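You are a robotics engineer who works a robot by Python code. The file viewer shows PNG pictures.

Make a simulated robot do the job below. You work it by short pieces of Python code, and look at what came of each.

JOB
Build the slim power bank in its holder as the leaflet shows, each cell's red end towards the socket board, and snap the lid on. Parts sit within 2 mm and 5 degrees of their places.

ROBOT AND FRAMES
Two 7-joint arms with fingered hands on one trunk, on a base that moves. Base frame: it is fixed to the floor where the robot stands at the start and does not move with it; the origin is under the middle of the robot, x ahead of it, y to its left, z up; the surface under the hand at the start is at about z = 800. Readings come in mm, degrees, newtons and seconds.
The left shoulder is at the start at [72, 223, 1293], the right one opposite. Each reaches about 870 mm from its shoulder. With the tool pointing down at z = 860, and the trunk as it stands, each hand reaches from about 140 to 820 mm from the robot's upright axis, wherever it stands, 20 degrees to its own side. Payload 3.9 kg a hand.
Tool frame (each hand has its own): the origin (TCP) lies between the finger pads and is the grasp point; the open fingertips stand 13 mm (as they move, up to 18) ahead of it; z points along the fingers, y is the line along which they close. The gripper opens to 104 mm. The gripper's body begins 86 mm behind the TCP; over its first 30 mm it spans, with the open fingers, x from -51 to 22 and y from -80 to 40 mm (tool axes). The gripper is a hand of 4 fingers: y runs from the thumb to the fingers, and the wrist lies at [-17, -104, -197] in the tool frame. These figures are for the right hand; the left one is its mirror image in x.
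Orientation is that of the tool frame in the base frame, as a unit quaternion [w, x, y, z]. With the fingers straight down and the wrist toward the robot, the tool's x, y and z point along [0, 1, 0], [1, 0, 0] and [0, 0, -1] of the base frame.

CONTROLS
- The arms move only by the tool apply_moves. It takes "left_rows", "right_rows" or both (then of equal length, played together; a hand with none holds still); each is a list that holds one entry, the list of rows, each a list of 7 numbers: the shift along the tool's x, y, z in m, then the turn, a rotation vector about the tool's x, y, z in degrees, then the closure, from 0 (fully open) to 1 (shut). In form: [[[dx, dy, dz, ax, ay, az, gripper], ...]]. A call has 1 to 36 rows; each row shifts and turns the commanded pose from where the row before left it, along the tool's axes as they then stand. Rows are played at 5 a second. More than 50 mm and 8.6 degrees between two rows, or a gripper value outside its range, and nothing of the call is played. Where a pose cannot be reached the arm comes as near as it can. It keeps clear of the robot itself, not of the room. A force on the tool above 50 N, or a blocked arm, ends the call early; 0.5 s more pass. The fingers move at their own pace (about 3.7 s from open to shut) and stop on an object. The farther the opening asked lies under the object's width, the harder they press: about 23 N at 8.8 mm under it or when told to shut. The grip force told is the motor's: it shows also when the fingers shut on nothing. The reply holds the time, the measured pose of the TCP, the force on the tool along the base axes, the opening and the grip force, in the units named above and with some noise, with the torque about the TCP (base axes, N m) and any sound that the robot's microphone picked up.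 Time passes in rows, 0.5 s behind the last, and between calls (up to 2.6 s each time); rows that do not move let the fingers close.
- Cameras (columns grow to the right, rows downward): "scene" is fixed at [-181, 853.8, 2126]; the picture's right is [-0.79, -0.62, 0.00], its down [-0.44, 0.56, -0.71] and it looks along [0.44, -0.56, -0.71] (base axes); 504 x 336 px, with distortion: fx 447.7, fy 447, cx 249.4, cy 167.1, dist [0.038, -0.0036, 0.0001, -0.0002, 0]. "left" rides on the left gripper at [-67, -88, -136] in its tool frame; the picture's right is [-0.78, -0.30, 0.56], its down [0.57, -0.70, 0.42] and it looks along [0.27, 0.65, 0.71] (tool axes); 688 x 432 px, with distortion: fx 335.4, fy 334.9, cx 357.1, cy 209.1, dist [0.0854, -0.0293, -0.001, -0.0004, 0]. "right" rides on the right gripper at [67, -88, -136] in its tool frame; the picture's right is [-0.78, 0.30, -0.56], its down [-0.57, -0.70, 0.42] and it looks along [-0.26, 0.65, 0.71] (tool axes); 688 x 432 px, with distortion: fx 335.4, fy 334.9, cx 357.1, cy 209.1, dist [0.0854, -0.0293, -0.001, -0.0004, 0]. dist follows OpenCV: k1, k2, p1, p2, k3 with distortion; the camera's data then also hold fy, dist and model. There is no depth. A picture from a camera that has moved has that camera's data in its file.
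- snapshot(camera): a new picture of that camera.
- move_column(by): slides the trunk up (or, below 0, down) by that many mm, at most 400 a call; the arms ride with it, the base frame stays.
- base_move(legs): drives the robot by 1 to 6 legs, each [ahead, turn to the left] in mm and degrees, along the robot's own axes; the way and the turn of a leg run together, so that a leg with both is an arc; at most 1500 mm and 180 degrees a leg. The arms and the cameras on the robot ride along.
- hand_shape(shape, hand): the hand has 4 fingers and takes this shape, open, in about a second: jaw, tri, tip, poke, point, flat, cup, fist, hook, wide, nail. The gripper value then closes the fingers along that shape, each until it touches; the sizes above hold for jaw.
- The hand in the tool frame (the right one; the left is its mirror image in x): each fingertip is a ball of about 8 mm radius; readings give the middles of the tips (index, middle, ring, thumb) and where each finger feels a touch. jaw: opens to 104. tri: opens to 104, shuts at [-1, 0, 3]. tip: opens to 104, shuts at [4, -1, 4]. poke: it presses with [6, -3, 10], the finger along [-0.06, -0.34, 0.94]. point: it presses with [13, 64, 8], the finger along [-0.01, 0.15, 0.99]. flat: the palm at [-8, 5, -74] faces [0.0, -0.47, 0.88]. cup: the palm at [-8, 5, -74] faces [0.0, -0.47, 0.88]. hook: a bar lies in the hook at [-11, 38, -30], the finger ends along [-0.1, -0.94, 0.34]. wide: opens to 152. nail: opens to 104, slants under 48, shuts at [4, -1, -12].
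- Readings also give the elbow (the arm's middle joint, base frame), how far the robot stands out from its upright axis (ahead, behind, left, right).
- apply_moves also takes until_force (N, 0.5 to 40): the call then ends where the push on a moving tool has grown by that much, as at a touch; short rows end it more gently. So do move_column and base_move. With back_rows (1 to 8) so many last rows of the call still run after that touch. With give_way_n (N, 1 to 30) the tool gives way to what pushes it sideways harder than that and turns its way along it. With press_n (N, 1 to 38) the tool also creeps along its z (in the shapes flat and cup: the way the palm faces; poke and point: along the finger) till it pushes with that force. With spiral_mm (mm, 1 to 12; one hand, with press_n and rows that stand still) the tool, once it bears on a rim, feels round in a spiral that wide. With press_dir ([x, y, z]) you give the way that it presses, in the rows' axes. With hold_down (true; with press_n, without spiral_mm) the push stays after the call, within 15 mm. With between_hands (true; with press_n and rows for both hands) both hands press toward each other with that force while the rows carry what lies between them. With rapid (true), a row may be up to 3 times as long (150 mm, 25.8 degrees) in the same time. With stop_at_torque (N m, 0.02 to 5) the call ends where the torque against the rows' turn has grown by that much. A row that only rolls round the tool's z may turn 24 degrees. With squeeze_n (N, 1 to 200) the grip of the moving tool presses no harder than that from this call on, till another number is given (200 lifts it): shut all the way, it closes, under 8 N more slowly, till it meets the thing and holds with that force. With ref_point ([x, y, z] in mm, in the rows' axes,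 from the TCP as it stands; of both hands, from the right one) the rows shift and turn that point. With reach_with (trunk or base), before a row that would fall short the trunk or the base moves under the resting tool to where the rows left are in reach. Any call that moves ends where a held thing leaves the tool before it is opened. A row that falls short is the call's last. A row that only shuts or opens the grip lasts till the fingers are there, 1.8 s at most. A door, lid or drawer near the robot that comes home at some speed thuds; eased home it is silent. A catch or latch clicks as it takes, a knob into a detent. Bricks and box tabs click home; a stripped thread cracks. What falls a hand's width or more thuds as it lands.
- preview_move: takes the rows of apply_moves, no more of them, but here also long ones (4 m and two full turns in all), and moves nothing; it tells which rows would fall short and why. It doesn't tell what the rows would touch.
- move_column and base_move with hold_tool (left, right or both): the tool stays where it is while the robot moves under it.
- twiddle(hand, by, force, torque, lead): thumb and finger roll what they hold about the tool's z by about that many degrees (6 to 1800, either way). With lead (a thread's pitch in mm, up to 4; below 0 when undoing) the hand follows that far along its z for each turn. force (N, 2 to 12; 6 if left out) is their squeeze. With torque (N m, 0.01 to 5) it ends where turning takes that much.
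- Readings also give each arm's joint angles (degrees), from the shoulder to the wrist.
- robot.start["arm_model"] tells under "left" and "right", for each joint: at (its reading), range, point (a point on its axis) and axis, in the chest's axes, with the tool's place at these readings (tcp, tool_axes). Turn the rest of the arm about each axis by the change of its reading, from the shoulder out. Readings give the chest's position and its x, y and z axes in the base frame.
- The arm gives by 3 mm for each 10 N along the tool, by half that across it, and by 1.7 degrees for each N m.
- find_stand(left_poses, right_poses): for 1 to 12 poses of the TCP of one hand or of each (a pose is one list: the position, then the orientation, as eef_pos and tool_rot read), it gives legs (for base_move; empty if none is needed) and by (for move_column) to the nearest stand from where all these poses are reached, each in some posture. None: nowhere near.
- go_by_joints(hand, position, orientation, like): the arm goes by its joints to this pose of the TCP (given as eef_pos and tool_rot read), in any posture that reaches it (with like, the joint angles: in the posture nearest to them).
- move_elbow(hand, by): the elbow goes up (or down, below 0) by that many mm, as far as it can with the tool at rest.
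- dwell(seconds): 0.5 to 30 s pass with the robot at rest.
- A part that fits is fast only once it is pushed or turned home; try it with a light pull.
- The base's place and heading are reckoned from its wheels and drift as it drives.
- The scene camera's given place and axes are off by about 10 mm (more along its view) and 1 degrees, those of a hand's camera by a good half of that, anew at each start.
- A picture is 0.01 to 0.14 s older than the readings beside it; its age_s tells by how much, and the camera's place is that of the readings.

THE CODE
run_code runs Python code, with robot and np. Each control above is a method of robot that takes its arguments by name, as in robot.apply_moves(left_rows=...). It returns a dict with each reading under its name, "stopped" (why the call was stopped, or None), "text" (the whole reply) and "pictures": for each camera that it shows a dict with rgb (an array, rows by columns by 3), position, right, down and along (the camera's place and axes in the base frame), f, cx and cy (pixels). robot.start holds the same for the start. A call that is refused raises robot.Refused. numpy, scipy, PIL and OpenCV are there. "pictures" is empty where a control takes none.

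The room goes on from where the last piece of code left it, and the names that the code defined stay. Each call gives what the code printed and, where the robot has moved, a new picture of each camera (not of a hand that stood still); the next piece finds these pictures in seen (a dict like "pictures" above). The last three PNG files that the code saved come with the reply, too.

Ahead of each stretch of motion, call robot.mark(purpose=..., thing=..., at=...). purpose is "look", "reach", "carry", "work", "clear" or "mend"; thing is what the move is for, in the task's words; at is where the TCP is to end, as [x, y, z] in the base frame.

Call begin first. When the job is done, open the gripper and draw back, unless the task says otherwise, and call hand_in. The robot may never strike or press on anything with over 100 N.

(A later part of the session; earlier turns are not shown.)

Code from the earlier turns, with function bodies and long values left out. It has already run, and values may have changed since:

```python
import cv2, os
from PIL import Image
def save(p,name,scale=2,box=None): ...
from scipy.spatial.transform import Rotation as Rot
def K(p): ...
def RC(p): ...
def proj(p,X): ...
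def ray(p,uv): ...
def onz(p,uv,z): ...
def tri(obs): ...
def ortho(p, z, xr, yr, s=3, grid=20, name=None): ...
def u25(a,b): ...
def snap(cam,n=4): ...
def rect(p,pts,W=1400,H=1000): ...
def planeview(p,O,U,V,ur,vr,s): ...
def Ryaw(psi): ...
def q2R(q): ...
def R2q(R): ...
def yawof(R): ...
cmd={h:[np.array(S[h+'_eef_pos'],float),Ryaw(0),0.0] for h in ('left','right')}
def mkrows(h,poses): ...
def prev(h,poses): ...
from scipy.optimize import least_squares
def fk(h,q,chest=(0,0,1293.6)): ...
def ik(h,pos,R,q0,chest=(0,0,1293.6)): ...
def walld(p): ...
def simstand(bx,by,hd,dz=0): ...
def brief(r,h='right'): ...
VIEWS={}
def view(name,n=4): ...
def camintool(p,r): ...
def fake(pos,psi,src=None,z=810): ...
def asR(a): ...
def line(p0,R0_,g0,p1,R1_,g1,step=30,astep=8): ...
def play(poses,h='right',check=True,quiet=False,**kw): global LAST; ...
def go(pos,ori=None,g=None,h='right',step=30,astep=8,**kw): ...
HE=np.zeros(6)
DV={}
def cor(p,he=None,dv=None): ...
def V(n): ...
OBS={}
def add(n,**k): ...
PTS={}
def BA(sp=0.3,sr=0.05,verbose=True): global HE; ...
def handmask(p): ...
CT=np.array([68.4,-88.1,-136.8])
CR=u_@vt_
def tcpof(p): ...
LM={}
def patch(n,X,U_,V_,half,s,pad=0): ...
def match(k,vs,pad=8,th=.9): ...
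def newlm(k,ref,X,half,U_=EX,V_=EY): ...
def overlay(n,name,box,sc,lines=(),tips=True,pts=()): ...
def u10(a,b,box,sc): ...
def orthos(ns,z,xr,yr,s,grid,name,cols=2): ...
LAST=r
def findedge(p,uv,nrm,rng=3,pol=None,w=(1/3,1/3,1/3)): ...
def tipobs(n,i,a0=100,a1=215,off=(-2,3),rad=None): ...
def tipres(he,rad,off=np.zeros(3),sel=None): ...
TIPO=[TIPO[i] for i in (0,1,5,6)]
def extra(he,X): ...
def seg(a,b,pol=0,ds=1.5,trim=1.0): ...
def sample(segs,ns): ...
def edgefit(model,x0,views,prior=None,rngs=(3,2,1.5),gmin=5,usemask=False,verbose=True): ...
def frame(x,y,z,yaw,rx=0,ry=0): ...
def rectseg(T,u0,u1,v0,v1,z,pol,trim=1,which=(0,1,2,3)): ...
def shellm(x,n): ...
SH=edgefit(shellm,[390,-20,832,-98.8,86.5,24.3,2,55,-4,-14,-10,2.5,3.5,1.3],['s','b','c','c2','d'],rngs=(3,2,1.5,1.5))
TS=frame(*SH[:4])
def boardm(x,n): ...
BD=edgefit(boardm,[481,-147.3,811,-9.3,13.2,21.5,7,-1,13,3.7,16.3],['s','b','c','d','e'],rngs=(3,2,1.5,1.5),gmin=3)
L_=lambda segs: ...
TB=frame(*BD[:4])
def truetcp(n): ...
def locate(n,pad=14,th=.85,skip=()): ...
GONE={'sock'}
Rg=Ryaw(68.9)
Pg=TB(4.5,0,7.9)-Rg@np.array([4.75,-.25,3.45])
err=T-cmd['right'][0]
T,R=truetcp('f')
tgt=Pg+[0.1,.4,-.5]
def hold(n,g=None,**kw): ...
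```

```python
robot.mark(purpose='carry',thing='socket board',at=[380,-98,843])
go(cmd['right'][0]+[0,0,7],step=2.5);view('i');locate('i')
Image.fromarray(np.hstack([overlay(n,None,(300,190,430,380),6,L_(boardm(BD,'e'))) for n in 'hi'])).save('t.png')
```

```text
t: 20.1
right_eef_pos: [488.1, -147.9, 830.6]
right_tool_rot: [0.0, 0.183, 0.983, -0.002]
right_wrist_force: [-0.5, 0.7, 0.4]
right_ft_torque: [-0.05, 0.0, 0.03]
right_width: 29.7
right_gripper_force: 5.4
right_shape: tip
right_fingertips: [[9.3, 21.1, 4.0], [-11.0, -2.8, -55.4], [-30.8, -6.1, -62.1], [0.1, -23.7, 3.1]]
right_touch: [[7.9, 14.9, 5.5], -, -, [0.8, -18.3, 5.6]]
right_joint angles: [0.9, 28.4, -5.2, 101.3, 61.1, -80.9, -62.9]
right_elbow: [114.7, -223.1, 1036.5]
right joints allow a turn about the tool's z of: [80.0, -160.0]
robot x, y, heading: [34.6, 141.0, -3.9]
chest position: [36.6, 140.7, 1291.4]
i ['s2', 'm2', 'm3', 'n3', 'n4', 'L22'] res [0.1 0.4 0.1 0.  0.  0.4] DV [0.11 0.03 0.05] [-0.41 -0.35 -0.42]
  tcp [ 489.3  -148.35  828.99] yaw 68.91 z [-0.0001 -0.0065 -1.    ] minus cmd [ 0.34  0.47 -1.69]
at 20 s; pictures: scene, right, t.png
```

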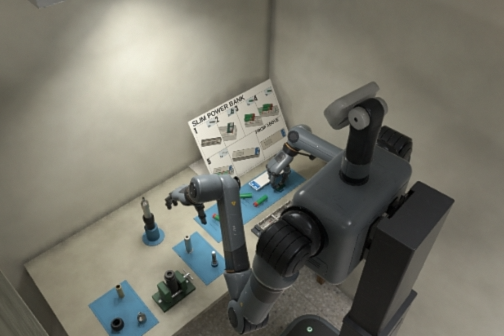

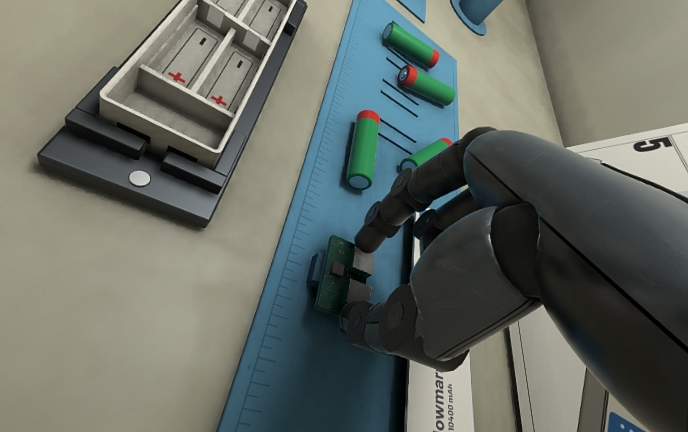

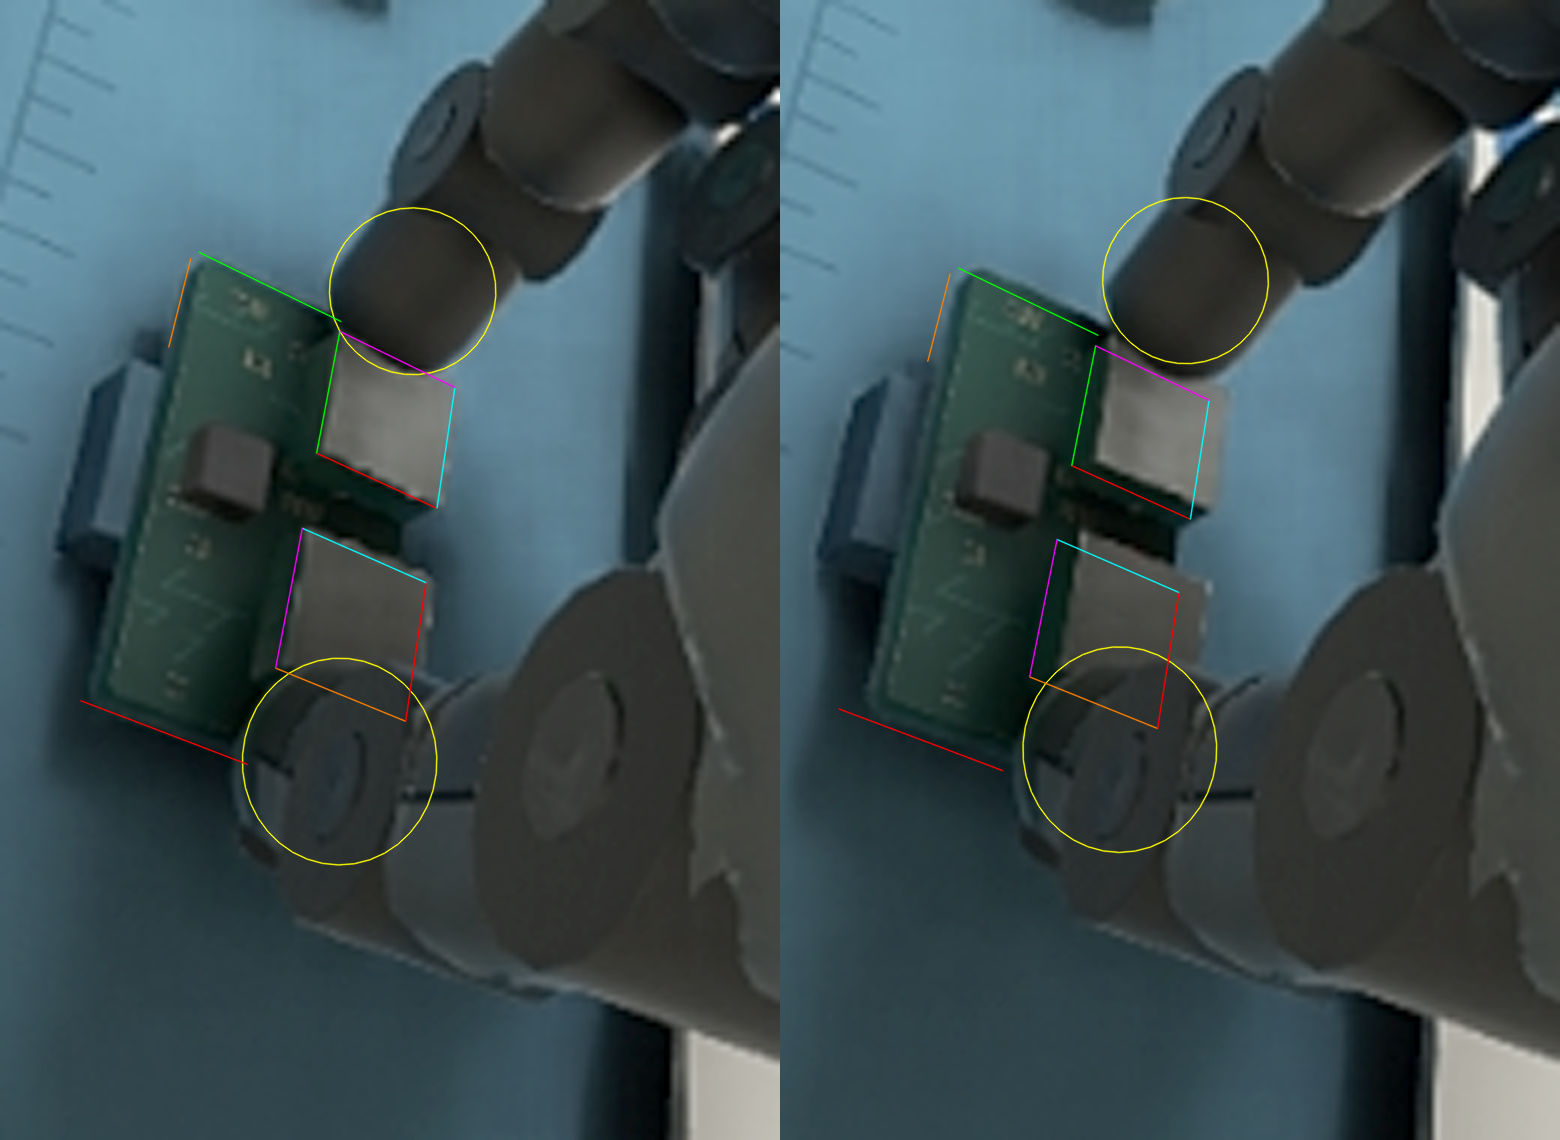

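```python
def arc(p1,psi1,up=40,down=30,g=None,n=None,step=28,astep=7.5,R1=None,r0=0.05,r1=0.95,gspan=(0,1)):
    p0,R0_,g0=cmd['right'];p1=np.array(p1,float);g=g0 if g is None else g
    ps0=PSI[0];dps=psi1-ps0
    R1=Ryaw(psi1) if R1 is None else R1
    w0=Rot.from_matrix(Ryaw(ps0).T@R0_).as_rotvec();w1=Rot.from_matrix(Ryaw(psi1).T@R1).as_rotvec()
    def at(t):
        s=t*t*(3-2*t)*.5+t*.5
        p=(1-s)**3*p0+3*(1-s)**2*s*(p0+[0,0,up])+3*(1-s)*s*s*(p1+[0,0,down])+s**3*p1
        a=np.clip((t-r0)/(r1-r0),0,1);a=a*a*(3-2*a)*.35+a*.65
        b=np.clip((t-gspan[0])/(gspan[1]-gspan[0]),0,1)
        return p,Ryaw(ps0+dps*a)@Rot.from_rotvec(w0+(w1-w0)*a).as_matrix(),g0+(g-g0)*b
    n=n or 3
    while True:
        ps=[at(t) for t in np.arange(1,n+1)/n];rw=np.array(mkrows('right',ps))
        if np.linalg.norm(rw[:,:3],axis=1).max()*1000<=step and np.linalg.norm(rw[:,3:6],axis=1).max()<=astep: break
        n+=1
    return ps
PSI=[68.9]
def fly(p1,psi1,kw={},**k):
    ps=arc(p1,psi1,**k);r=play(ps,**kw);PSI[0]=psi1;return r
T,R=truetcp('h');Rb=Rot.from_euler('z',BD[3],degrees=True).as_matrix()
bT=R.T@(BD[:3]-T);print(bT)
psi=68.91+SH[3]-BD[3];Pp=TS(70.4,0,8)-Ryaw(psi)@bT;print(psi,Pp)
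robot.mark(purpose='carry',thing='socket board',at=(Pp-[0,0,8]).tolist())
print(np.array([a[0] for a in arc(Pp,psi,up=55,down=22)]).round())
fly(Pp,psi,up=55,down=22);view('j');locate('j')
save(VIEWS['j'],'t.png',5,(170,130,450,432))
```

```text
[ 9.19061282 -2.34475404 11.98937876]
-19.397475099003152 [379.20020292 -98.78149037 850.8465518 ]
[[ 489. -149.  836.]
 [ 487. -148.  843.]
 [ 483. -146.  850.]
 [ 477. -143.  856.]
 [ 469. -140.  862.]
 [ 459. -135.  866.]
 [ 447. -130.  868.]
 [ 434. -124.  870.]
 [ 421. -118.  869.]
 [ 409. -113.  868.]
 [ 399. -108.  866.]
 [ 391. -104.  863.]
 [ 385. -101.  859.]
 [ 381. -100.  856.]
 [ 380.  -99.  853.]
 [ 379.  -99.  851.]]
t: 21.3
right_eef_pos: [477.7, -143.3, 856.5]
right_tool_rot: [-0.001, 0.324, 0.946, -0.001]
right_wrist_force: [0.6, -0.3, -0.2]
right_ft_torque: [0.02, 0.0, 0.0]
right_width: 18.8
right_gripper_force: 0.0
right_shape: tip
right_fingertips: [[7.7, 15.7, 4.3], [-11.2, -3.3, -45.8], [-29.2, -7.2, -55.2], [0.0, -18.5, 3.2]]
right_joint angles: [-6.4, 25.3, -2.9, 112.6, 51.7, -76.9, -45.5]
right_elbow: [77.7, -210.0, 1027.3]
right joints allow a turn about the tool's z of: [70.0, -180.0]
robot x, y, heading: [34.6, 141.0, -3.9]
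chest position: [35.8, 141.1, 1291.4]
stopped in row 5 (right hand): the held thing left the tool; the commanded pose is now the measured one
j ['p3', 'p4', 's2', 'm2', 'n1', 'n2', 'n3', 'n4', 'L22', 'L46', 'L55', 'L56', 'L64'] res [0.1 0.1 0.1 0.4 0.1 0.  0.  0.1 0.2 0.1 0.  0.1 0.1] DV [-0.09  0.05 -0.  ] [-0.73  0.84 -0.06]
  tcp [ 478.12 -143.21  855.62] yaw 52.19 z [-0.0034 -0.0009 -1.    ] minus cmd [ 98.92 -44.43   4.77]
at 22 s; pictures: scene, right, t.png
```

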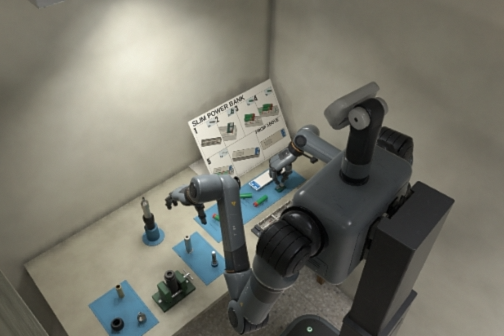

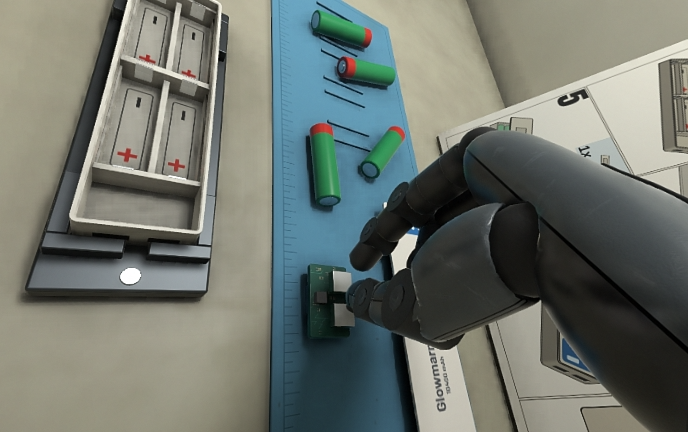

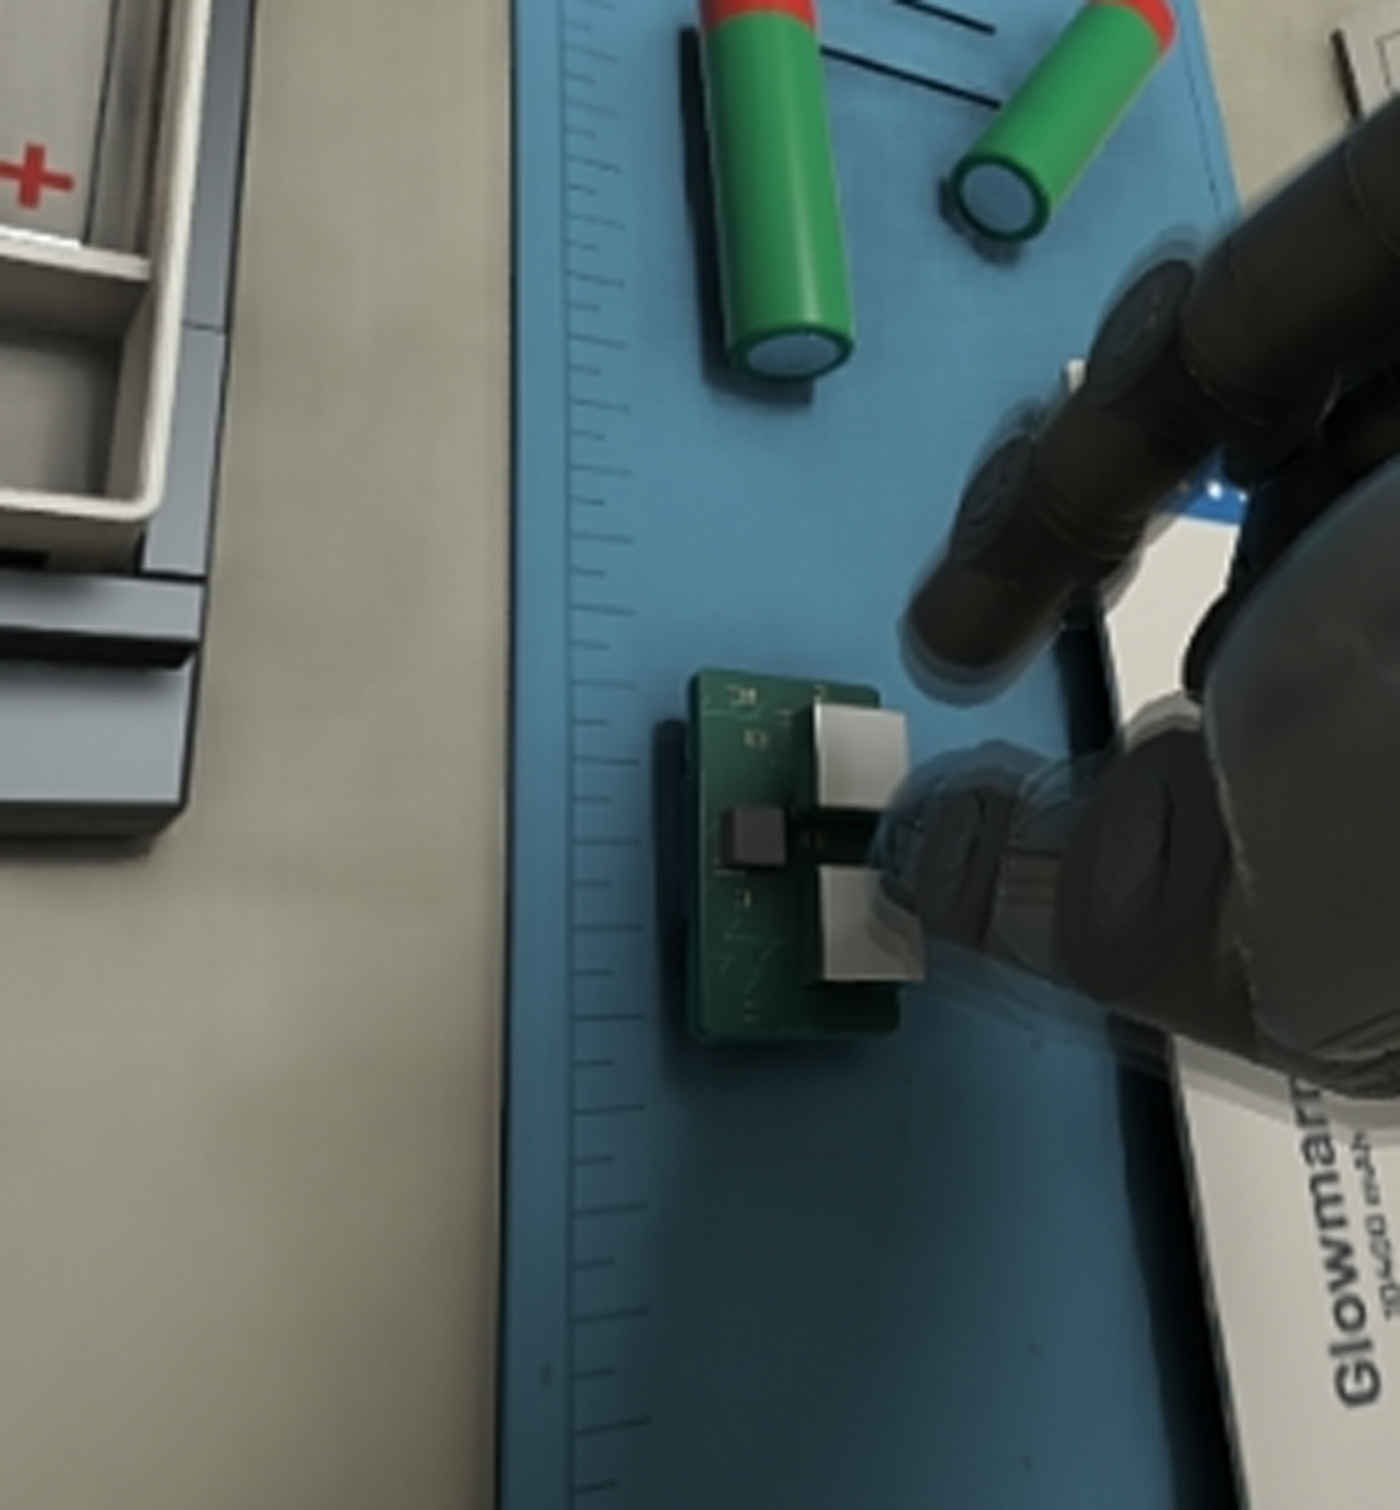

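```python
def resync(r=None,g=None):
    r=r or LAST;cmd['right']=[np.array(r['right_eef_pos'],float),q2R(r['right_tool_rot']),cmd['right'][2] if g is None else g]
    PSI[0]=PSI[0]+(yawof(cmd['right'][1])-PSI[0]+180)%360-180
resync();print(cmd['right'],PSI)
def fview(n,T,z,ur,vr,s,grid=None,gam=.6):
    O=T(0,0,z);im=planeview(V(n),O,T(1,0,z)-O,T(0,1,z)-O,ur,vr,s);im=(255*(im/255.)**gam).astype(np.uint8)
    if grid:
        o=im.copy()
        for u in grid[0]: c=int(round((u-ur[0])*s));cv2.line(o,(c,0),(c,im.shape[0]),(255,0,0),1)
        for v_ in grid[1]: c=int(round((vr[1]-v_)*s));cv2.line(o,(0,c),(im.shape[1],c),(255,0,0),1)
        im=cv2.addWeighted(im,.5,o,.5,0)
    return im
def hp(im):
    g=im[...,0].astype(np.float32);g=cv2.GaussianBlur(g,(0,0),2)-cv2.GaussianBlur(g,(0,0),8);return (g-g.mean())/g.std()
for a,b in (('c','g'),('d','g'),('c','e'),('d','e'),('b','g')):
    zs=np.arange(-2,2.01,.1);sc=[(hp(fview(a,TB,z,(-10,-3),(11,20),5))*hp(fview(b,TB,z,(-10,-3),(11,20),5))).mean() for z in zs];print(a,b,zs[np.argmax(sc)].round(1),max(sc))
Image.fromarray(np.hstack([fview(n,TB,0,(-19,19),(-27,27),12,([-13.2,13.2],[-21.5,21.5])) for n in 'sdeg'])).save('t.png')
save((255*np.clip(VIEWS['g']['rgb']/140.,0,1)**.7).astype(np.uint8),'t2.png',12,(305,225,385,325))
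```

```text
[array([ 477.7, -143.3,  856.5]), array([[-0.79002374,  0.61307099, -0.00254027],
       [ 0.61307499,  0.79002374, -0.00124413],
       [ 0.00124413, -0.00254027, -0.999996  ]]), np.float64(1.0)] [np.float64(52.187968545689756)]
c g 1.2 0.82250804
d g 1.5 0.89185
c e 1.0 0.88241875
d e 1.3 0.809915
b g 1.6 0.8646046
at 22 s; pictures: t.png, t2.png
```

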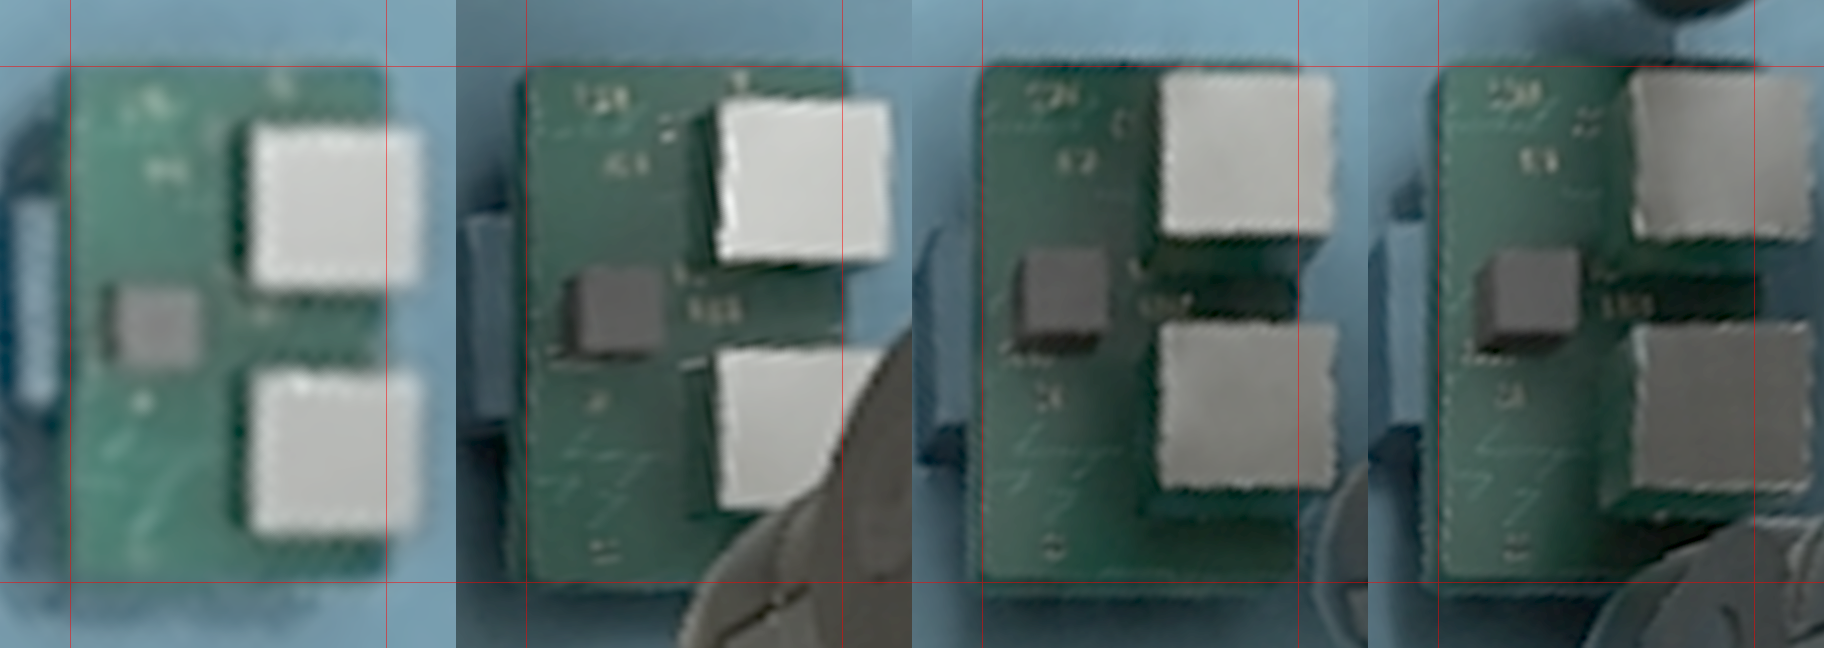

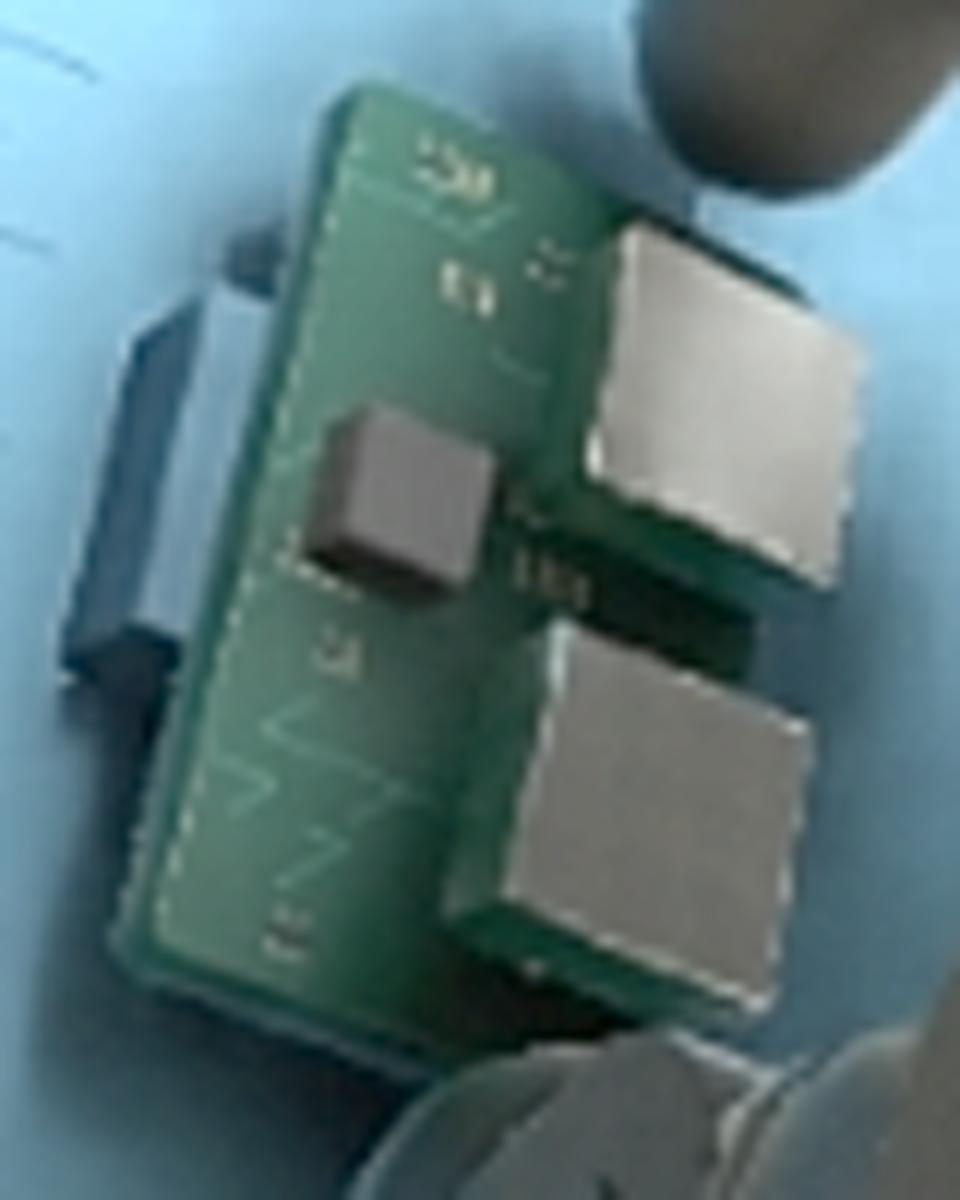

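```python
robot.mark(purpose='mend',thing='socket board',at=[478,-147,815.7])
r=robot.hand_shape(shape='tri',hand='right');LAST=r;cmd['right'][2]=0.0;brief(r)
view('k');locate('k')
def board2(x,n,full=True):
    T=frame(*x[:6]);h=5.55;a,b,c,d=-.32,13.23,3.68,16.47
    s=rectseg(T,a,b,c,d,h,1)+rectseg(T,a,b,-d,-c,h,1,1,(0,1,2,3) if full else (2,3))
    return s
def boardout(x):
    T=frame(*x[:6]);return L_(rectseg(T,-13.25,13.25,-21.4,21.4,0,0)+rectseg(T,-13.25,13.25,-21.4,21.4,-3.2,0,1,(0,3))+board2(x,''))
X=onz(V('j'),u10(862,758,(170,130),5),818.85);x0=np.r_[X-(TB(6.45,10.07,0)-TB(0,0,0)),-10.4,0,0];x0[2]=813.3
B2=edgefit(lambda x,n:board2(x,n,False),x0,['j','k'],prior=[9,9,.01,9,.01,.01]);print(B2.round(2))
overlay('k','t.png',(280,240,380,360),9,boardout(B2),tips=False);
```

```text
t: 22.7
right_eef_pos: [478.1, -143.5, 856.5]
right_tool_rot: [-0.003, 0.323, 0.946, -0.001]
right_wrist_force: [0.3, -0.8, -0.3]
right_ft_torque: [0.01, 0.01, 0.01]
right_width: 93.7
right_gripper_force: 0.1
right_shape: tri
right_fingertips: [[13.3, 54.5, 4.0], [-11.4, 57.5, 4.2], [-29.6, -7.2, -53.7], [-0.2, -56.5, 1.6]]
right_joint angles: [-6.3, 25.3, -2.9, 112.6, 51.8, -77.1, -45.6]
right_elbow: [77.7, -210.0, 1027.3]
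robot x, y, heading: [34.5, 141.0, -3.9]
chest position: [36.4, 140.7, 1291.4]
k ['p3', 'p4', 's2', 'm2', 'n1', 'n2', 'n3', 'n4', 'L22', 'L46', 'L55', 'L56', 'L64'] res [0.1 0.1 0.1 0.5 0.2 0.2 0.  0.2 0.3 0.  0.1 0.1 0.1] DV [ 0.04 -0.03  0.08] [-0.09  0.64 -1.28]
  tcp [ 478.46 -143.46  856.26] yaw 52.26 z [-0.0041 -0.0008 -1.    ] minus cmd [ 0.76 -0.16 -0.24]
n 150 rms 0.17 sd [0.05 0.05 0.01 0.26 0.01 0.01]
[ 474.97 -146.2   813.3   -10.79   -0.     -0.  ]
at 23 s; pictures: scene, right, t.png
```

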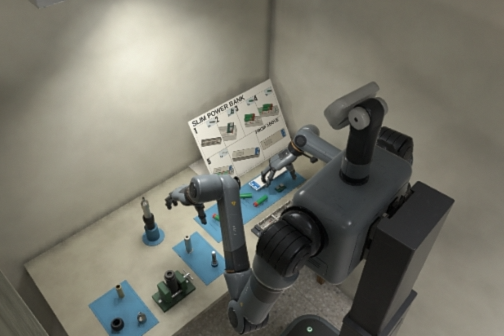

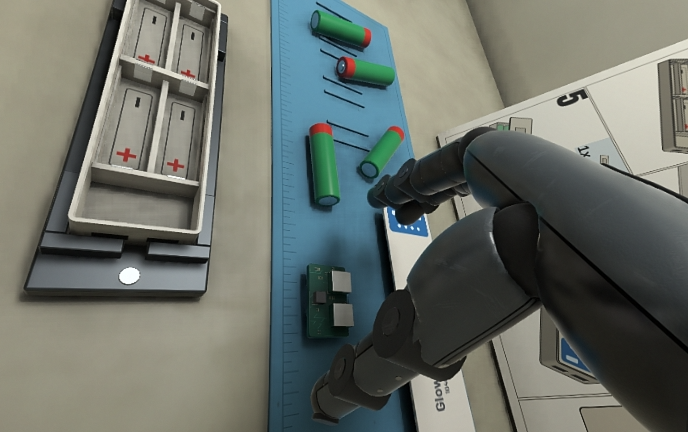

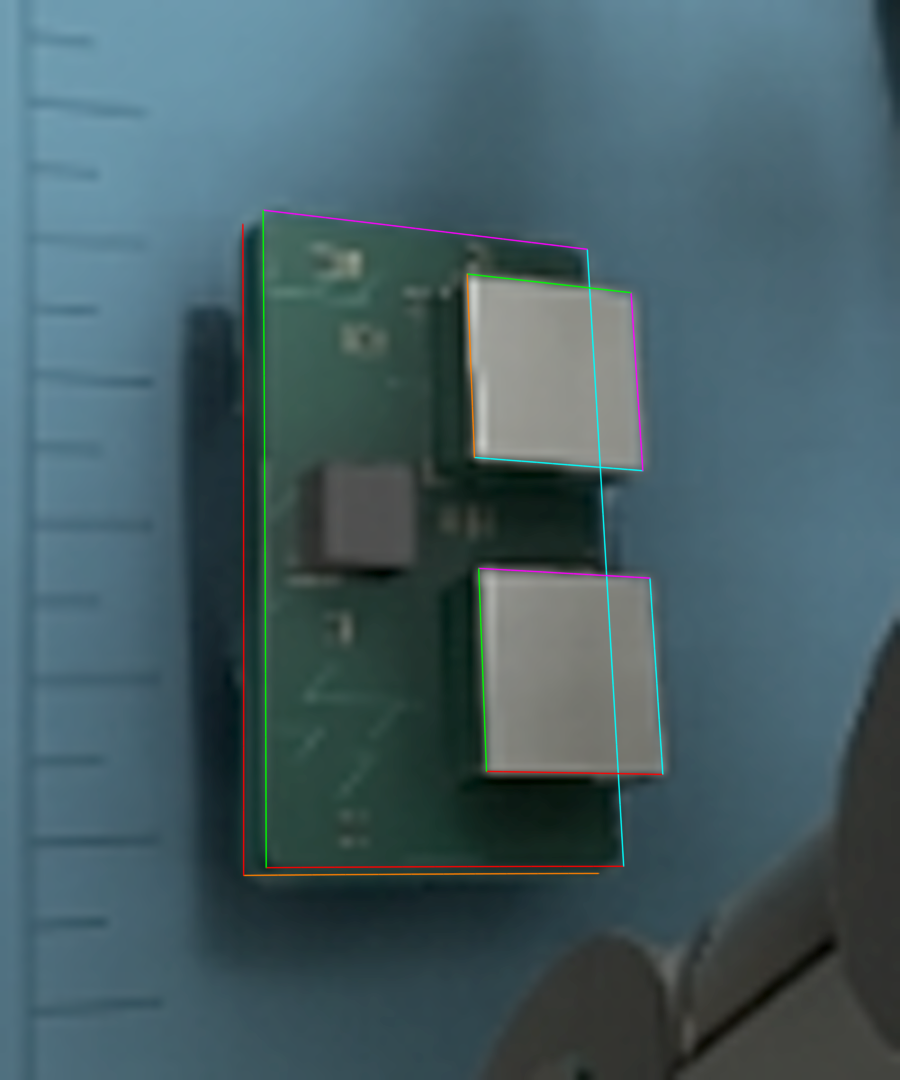

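```python
TB=frame(*B2[:4]);psi=B2[3]+90;Rg=Ryaw(psi);Pg=TB(0,0,-1.3)-Rg@np.array([-.75,-.6,3.4]);print(Pg)
robot.mark(purpose='mend',thing='socket board',at=Pg.tolist())
cmd['right'][2]=0.3
fly(Pg+[-.5,-.3,8.5],psi,up=-8,down=12,g=0.48,n=8,gspan=(0,.3));view('l');locate('l')
overlay('l','t.png',(300,190,430,380),7,boardout(B2));
```

```text
[ 474.34873225 -145.46875417  815.399967  ]
t: 24.8
right_eef_pos: [474.4, -147.5, 825.8]
right_tool_rot: [0.0, 0.093, 0.996, -0.001]
right_wrist_force: [-0.6, 0.1, -0.3]
right_ft_torque: [-0.01, -0.02, 0.0]
right_width: 54.4
right_gripper_force: 0.1
right_shape: tri
right_fingertips: [[10.6, 35.3, 4.6], [-11.5, 34.6, 4.1], [-29.6, -7.2, -53.7], [0.7, -36.2, 2.6]]
right_joint angles: [1.9, 31.2, -7.3, 99.9, 66.2, -84.2, -71.0]
right_elbow: [120.5, -234.5, 1042.3]
right joints allow a turn about the tool's z of: [90.0, -150.0]
robot x, y, heading: [34.5, 141.0, -3.9]
chest position: [36.4, 140.7, 1291.4]
l ['s2', 'm1', 'm2', 'm3', 'n1', 'n2', 'n3', 'n4'] res [0.1 0.3 0.3 0.2 0.  0.1 0.2 0.1] DV [-0.08 -0.   -0.01] [-1.26 -0.22  0.62]
  tcp [ 474.69 -146.54  823.84] yaw 79.22 z [-0.0016 -0.0021 -1.    ] minus cmd [ 0.84 -0.77 -0.06]
at 25 s; pictures: scene, right, t.png
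```

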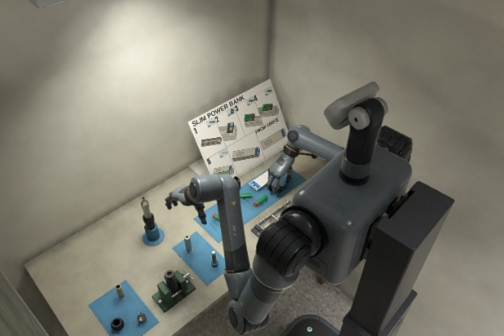

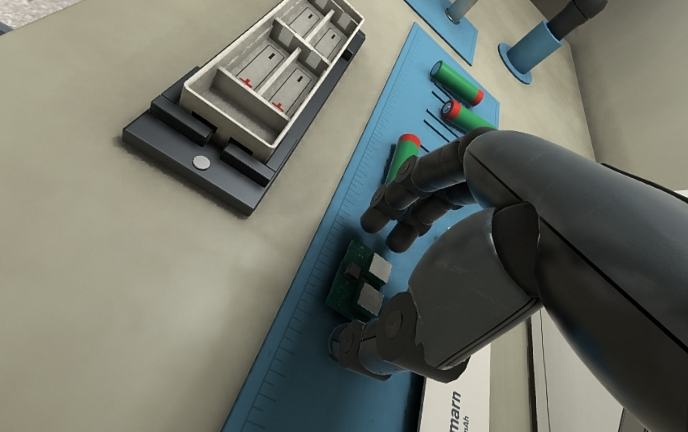

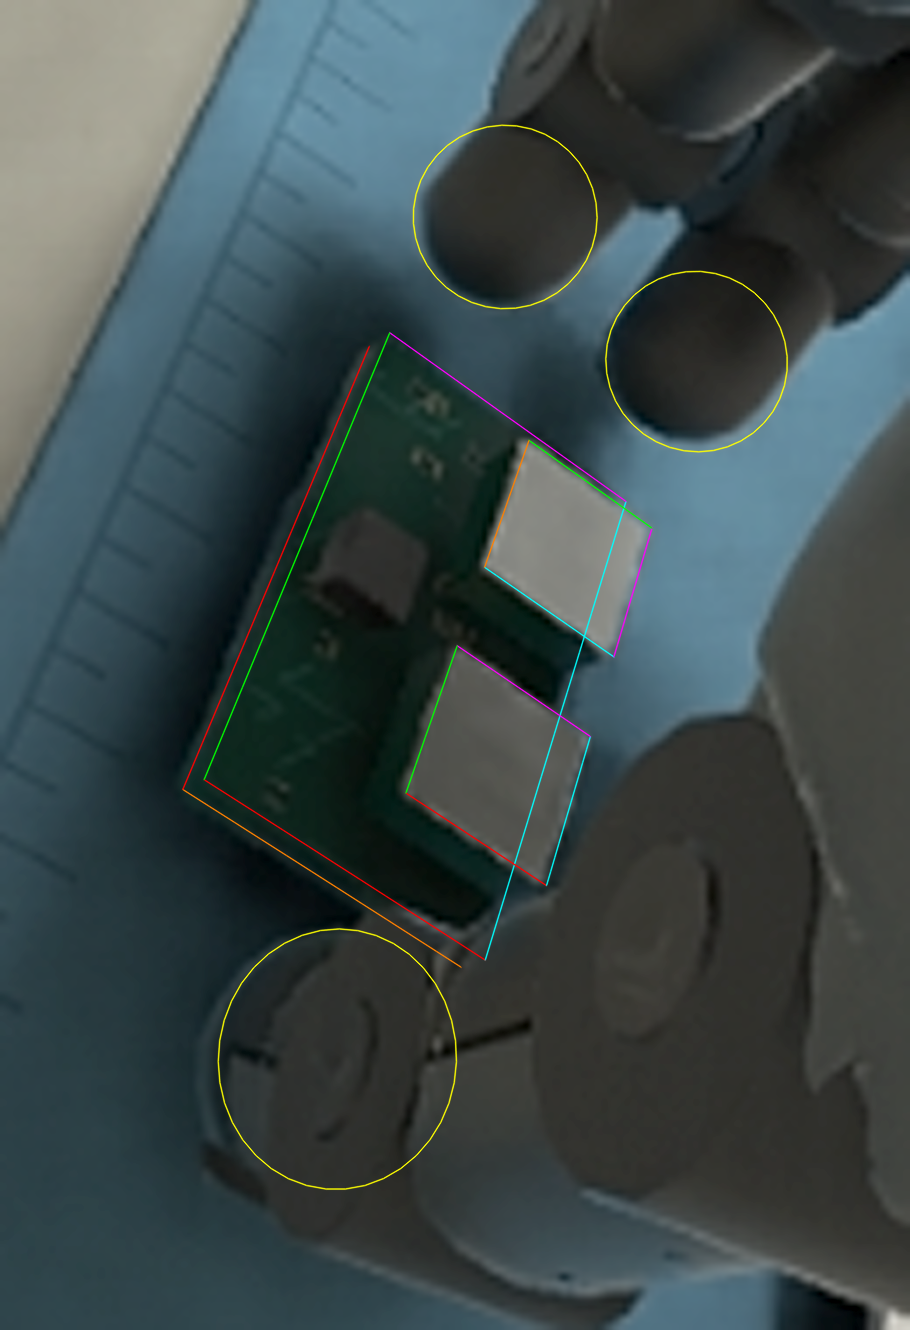

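```python
T,R=truetcp('l');d=Pg-T;d[:2]*=.7
go(cmd['right'][0]+d,step=4.5,quiet=True);view('m');T,R=locate('m');print('off',(T-Pg).round(2))
if np.abs(T-Pg)[2]<.7 and np.abs(T-Pg)[0]<1.3:
    hold(3,1.0,squeeze_n=3);view('n');locate('n')
    B3=edgefit(lambda x,n:board2(x,n,False),B2,['n'],prior=[9,9,.01,9,.01,.01]);print(B3.round(2))
    Image.fromarray(np.hstack([overlay(n,None,(300,190,430,380),6,boardout(B2)) for n in 'mn'])).save('t.png')
```

```text
m ['s2', 'm1', 'm2', 'm3', 'n1', 'n3', 'n4'] res [0.1 0.4 0.3 0.2 0.  0.2 0. ] DV [-0.01  0.01 -0.08] [-0.7   0.51  0.68]
  tcp [ 474.   -146.22  815.4 ] yaw 79.2 z [-0.0028 -0.0033 -1.    ] minus cmd [ 0.39 -1.2  -0.06]
off [-0.34 -0.75  0.  ]
t: 27.0
right_eef_pos: [472.6, -146.4, 816.2]
right_tool_rot: [-0.001, 0.094, 0.996, -0.001]
right_wrist_force: [-0.2, 0.5, 0.3]
right_mean force: [-0.07, 0.02, -0.11]
right_ft_torque: [0.0, -0.04, -0.01]
right_width: 40.5
right_gripper_force: 3.7
right_shape: tri
right_fingertips: [[9.6, 26.4, 3.2], [-11.3, 26.1, 4.3], [-29.5, -6.4, -59.5], [0.9, -29.8, 2.9]]
right_touch: [[8.7, 19.9, 3.9], [-11.3, 20.2, 3.8], -, [0.5, -23.2, 2.8]]
right_joint angles: [1.9, 30.9, -7.8, 98.6, 65.8, -83.3, -71.8]
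right_elbow: [119.7, -234.1, 1043.4]
right joints allow a turn about the tool's z of: [90.0, -150.0]
robot x, y, heading: [34.5, 141.0, -3.9]
chest position: [36.4, 140.7, 1291.4]
n ['s2', 'm1', 'm2', 'm3', 'n1', 'n3', 'n4'] res [0.1 0.4 0.3 0.2 0.  0.2 0.1] DV [-0.    0.01 -0.08] [-0.76  0.42  0.71]
  tcp [ 474.03 -146.3   815.59] yaw 79.16 z [-0.0019 -0.0036 -1.    ] minus cmd [ 0.42 -1.29  0.13]
n 79 rms 0.22 sd [0.07 0.08 0.01 0.34 0.01 0.01]
[ 475.02 -147.75  813.3   -11.28    0.      0.  ]
at 27 s; pictures: scene, right, t.png
```

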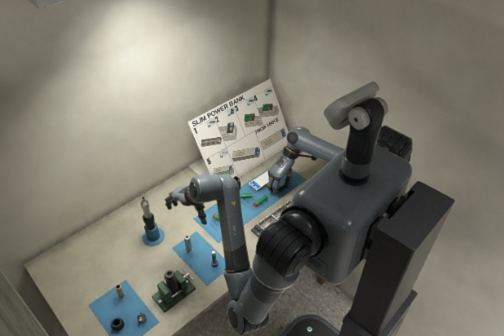

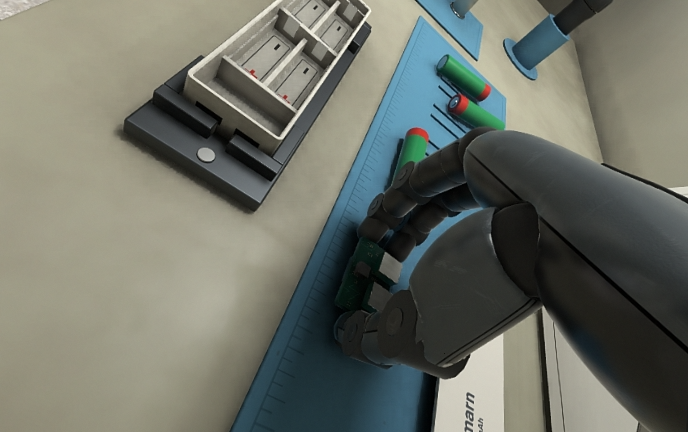

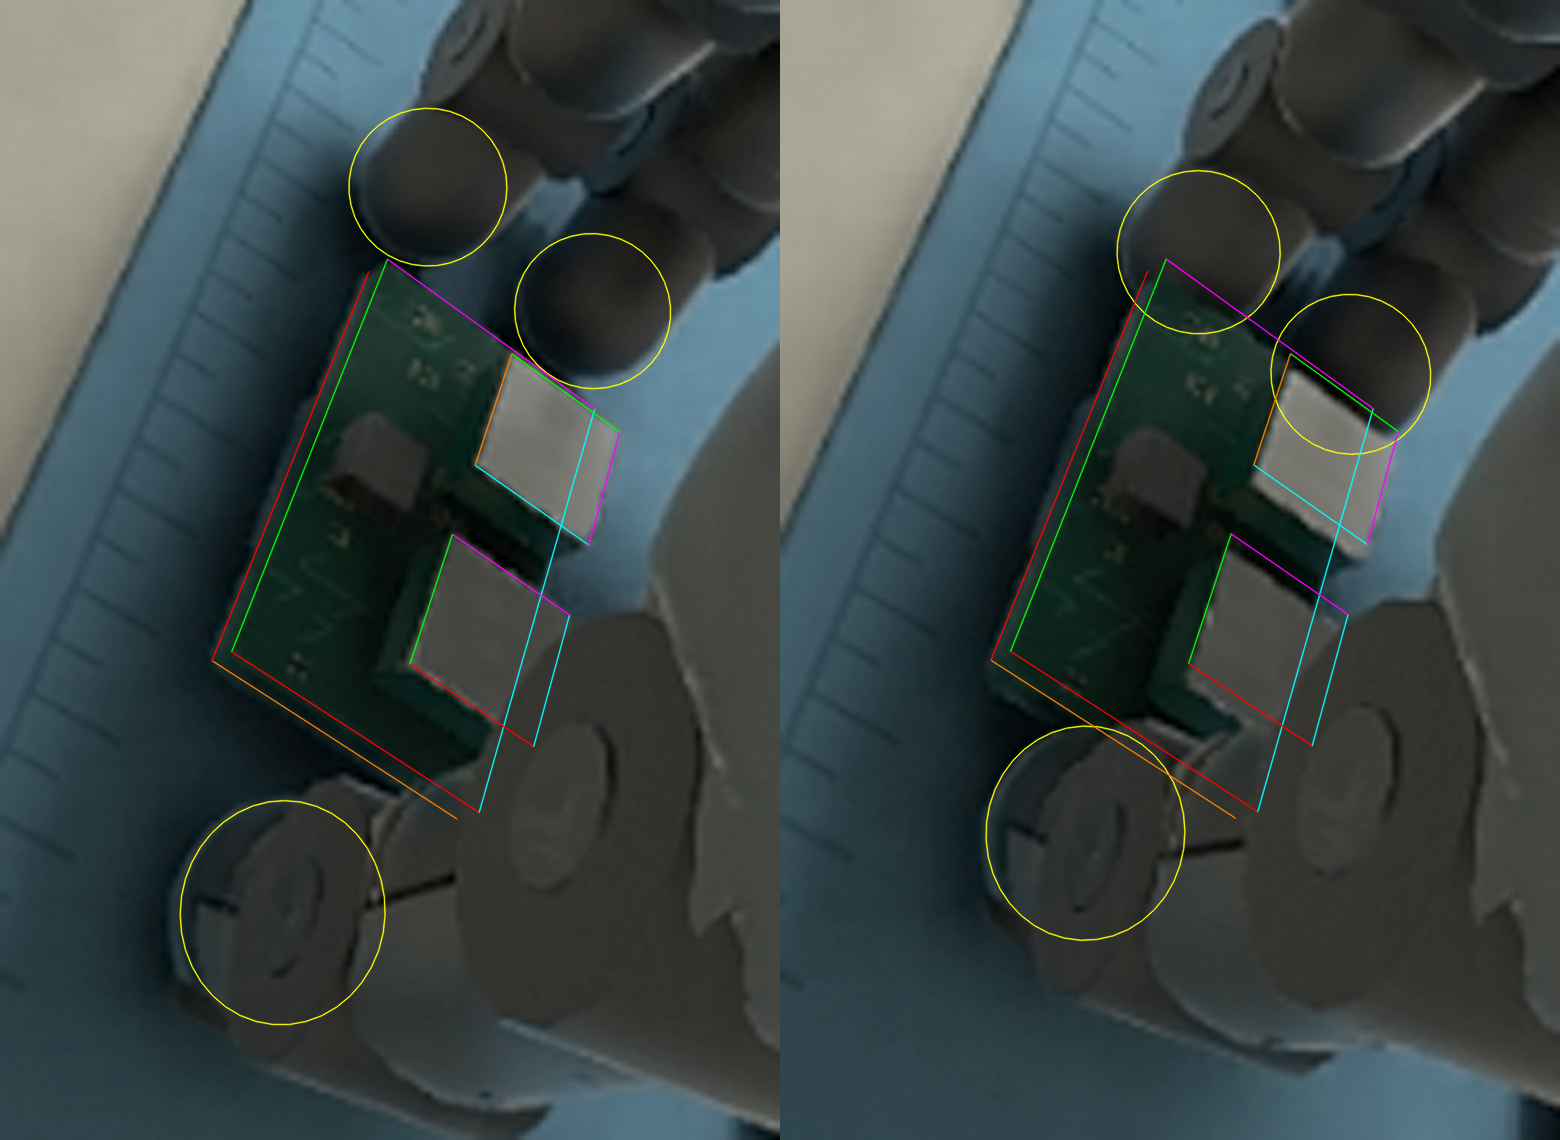

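```python
T,R=truetcp('n');bT=R.T@(B3[:3]-T);print(bT)
psi=yawof(R)+SH[3]-(B3[3]+.15);Pp=TS(70.4,-.5,11)-Ryaw(psi)@bT;print(psi,Pp)
robot.mark(purpose='carry',thing='socket board',at=(Pp-[0,0,4]).tolist())
r=fly(Pp,psi,up=60,down=22)
if r['stopped']: resync()
view('o');locate('o')
save(VIEWS['o'],'t.png',5,(170,130,450,432))
```

```text
[-1.24110727 -1.23070364  2.29357898]
-8.450851924877522 [380.94646918 -88.21106786 844.15075203]
t: 30.7
right_eef_pos: [380.3, -89.5, 843.6]
right_tool_rot: [0.0, 0.756, 0.655, 0.0]
right_wrist_force: [0.2, 0.0, -1.2]
right_ft_torque: [-0.01, 0.0, 0.03]
right_width: 40.0
right_gripper_force: 2.5
right_shape: tri
right_fingertips: [[9.6, 26.4, 3.2], [-11.3, 26.1, 4.3], [-30.3, -5.7, -60.1], [0.9, -29.8, 2.9]]
right_touch: [[9.0, 20.2, 4.2], [-11.0, 19.5, 3.6], -, [0.4, -22.9, 3.1]]
right_joint angles: [-36.2, 12.0, -24.8, 128.3, -17.0, -56.8, 25.7]
right_elbow: [-72.3, -113.0, 1047.2]
right joints allow a turn about the tool's z of: [20.0, -310.0]
robot x, y, heading: [34.5, 141.0, -3.9]
chest position: [36.4, 140.6, 1291.4]
o ['p1', 'p3', 'L49', 'L53', 'L61'] res [0.2 0.2 0.2 0.1 0.2] DV [ 0.    0.08 -0.08] [ 1.69  0.21 -0.14]
  tcp [380.7  -88.97 843.08] yaw -8.28 z [ 0.0005  0.0014 -1.    ] minus cmd [-0.25 -0.76 -1.07]
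at 31 s; pictures: scene, right, t.png
```

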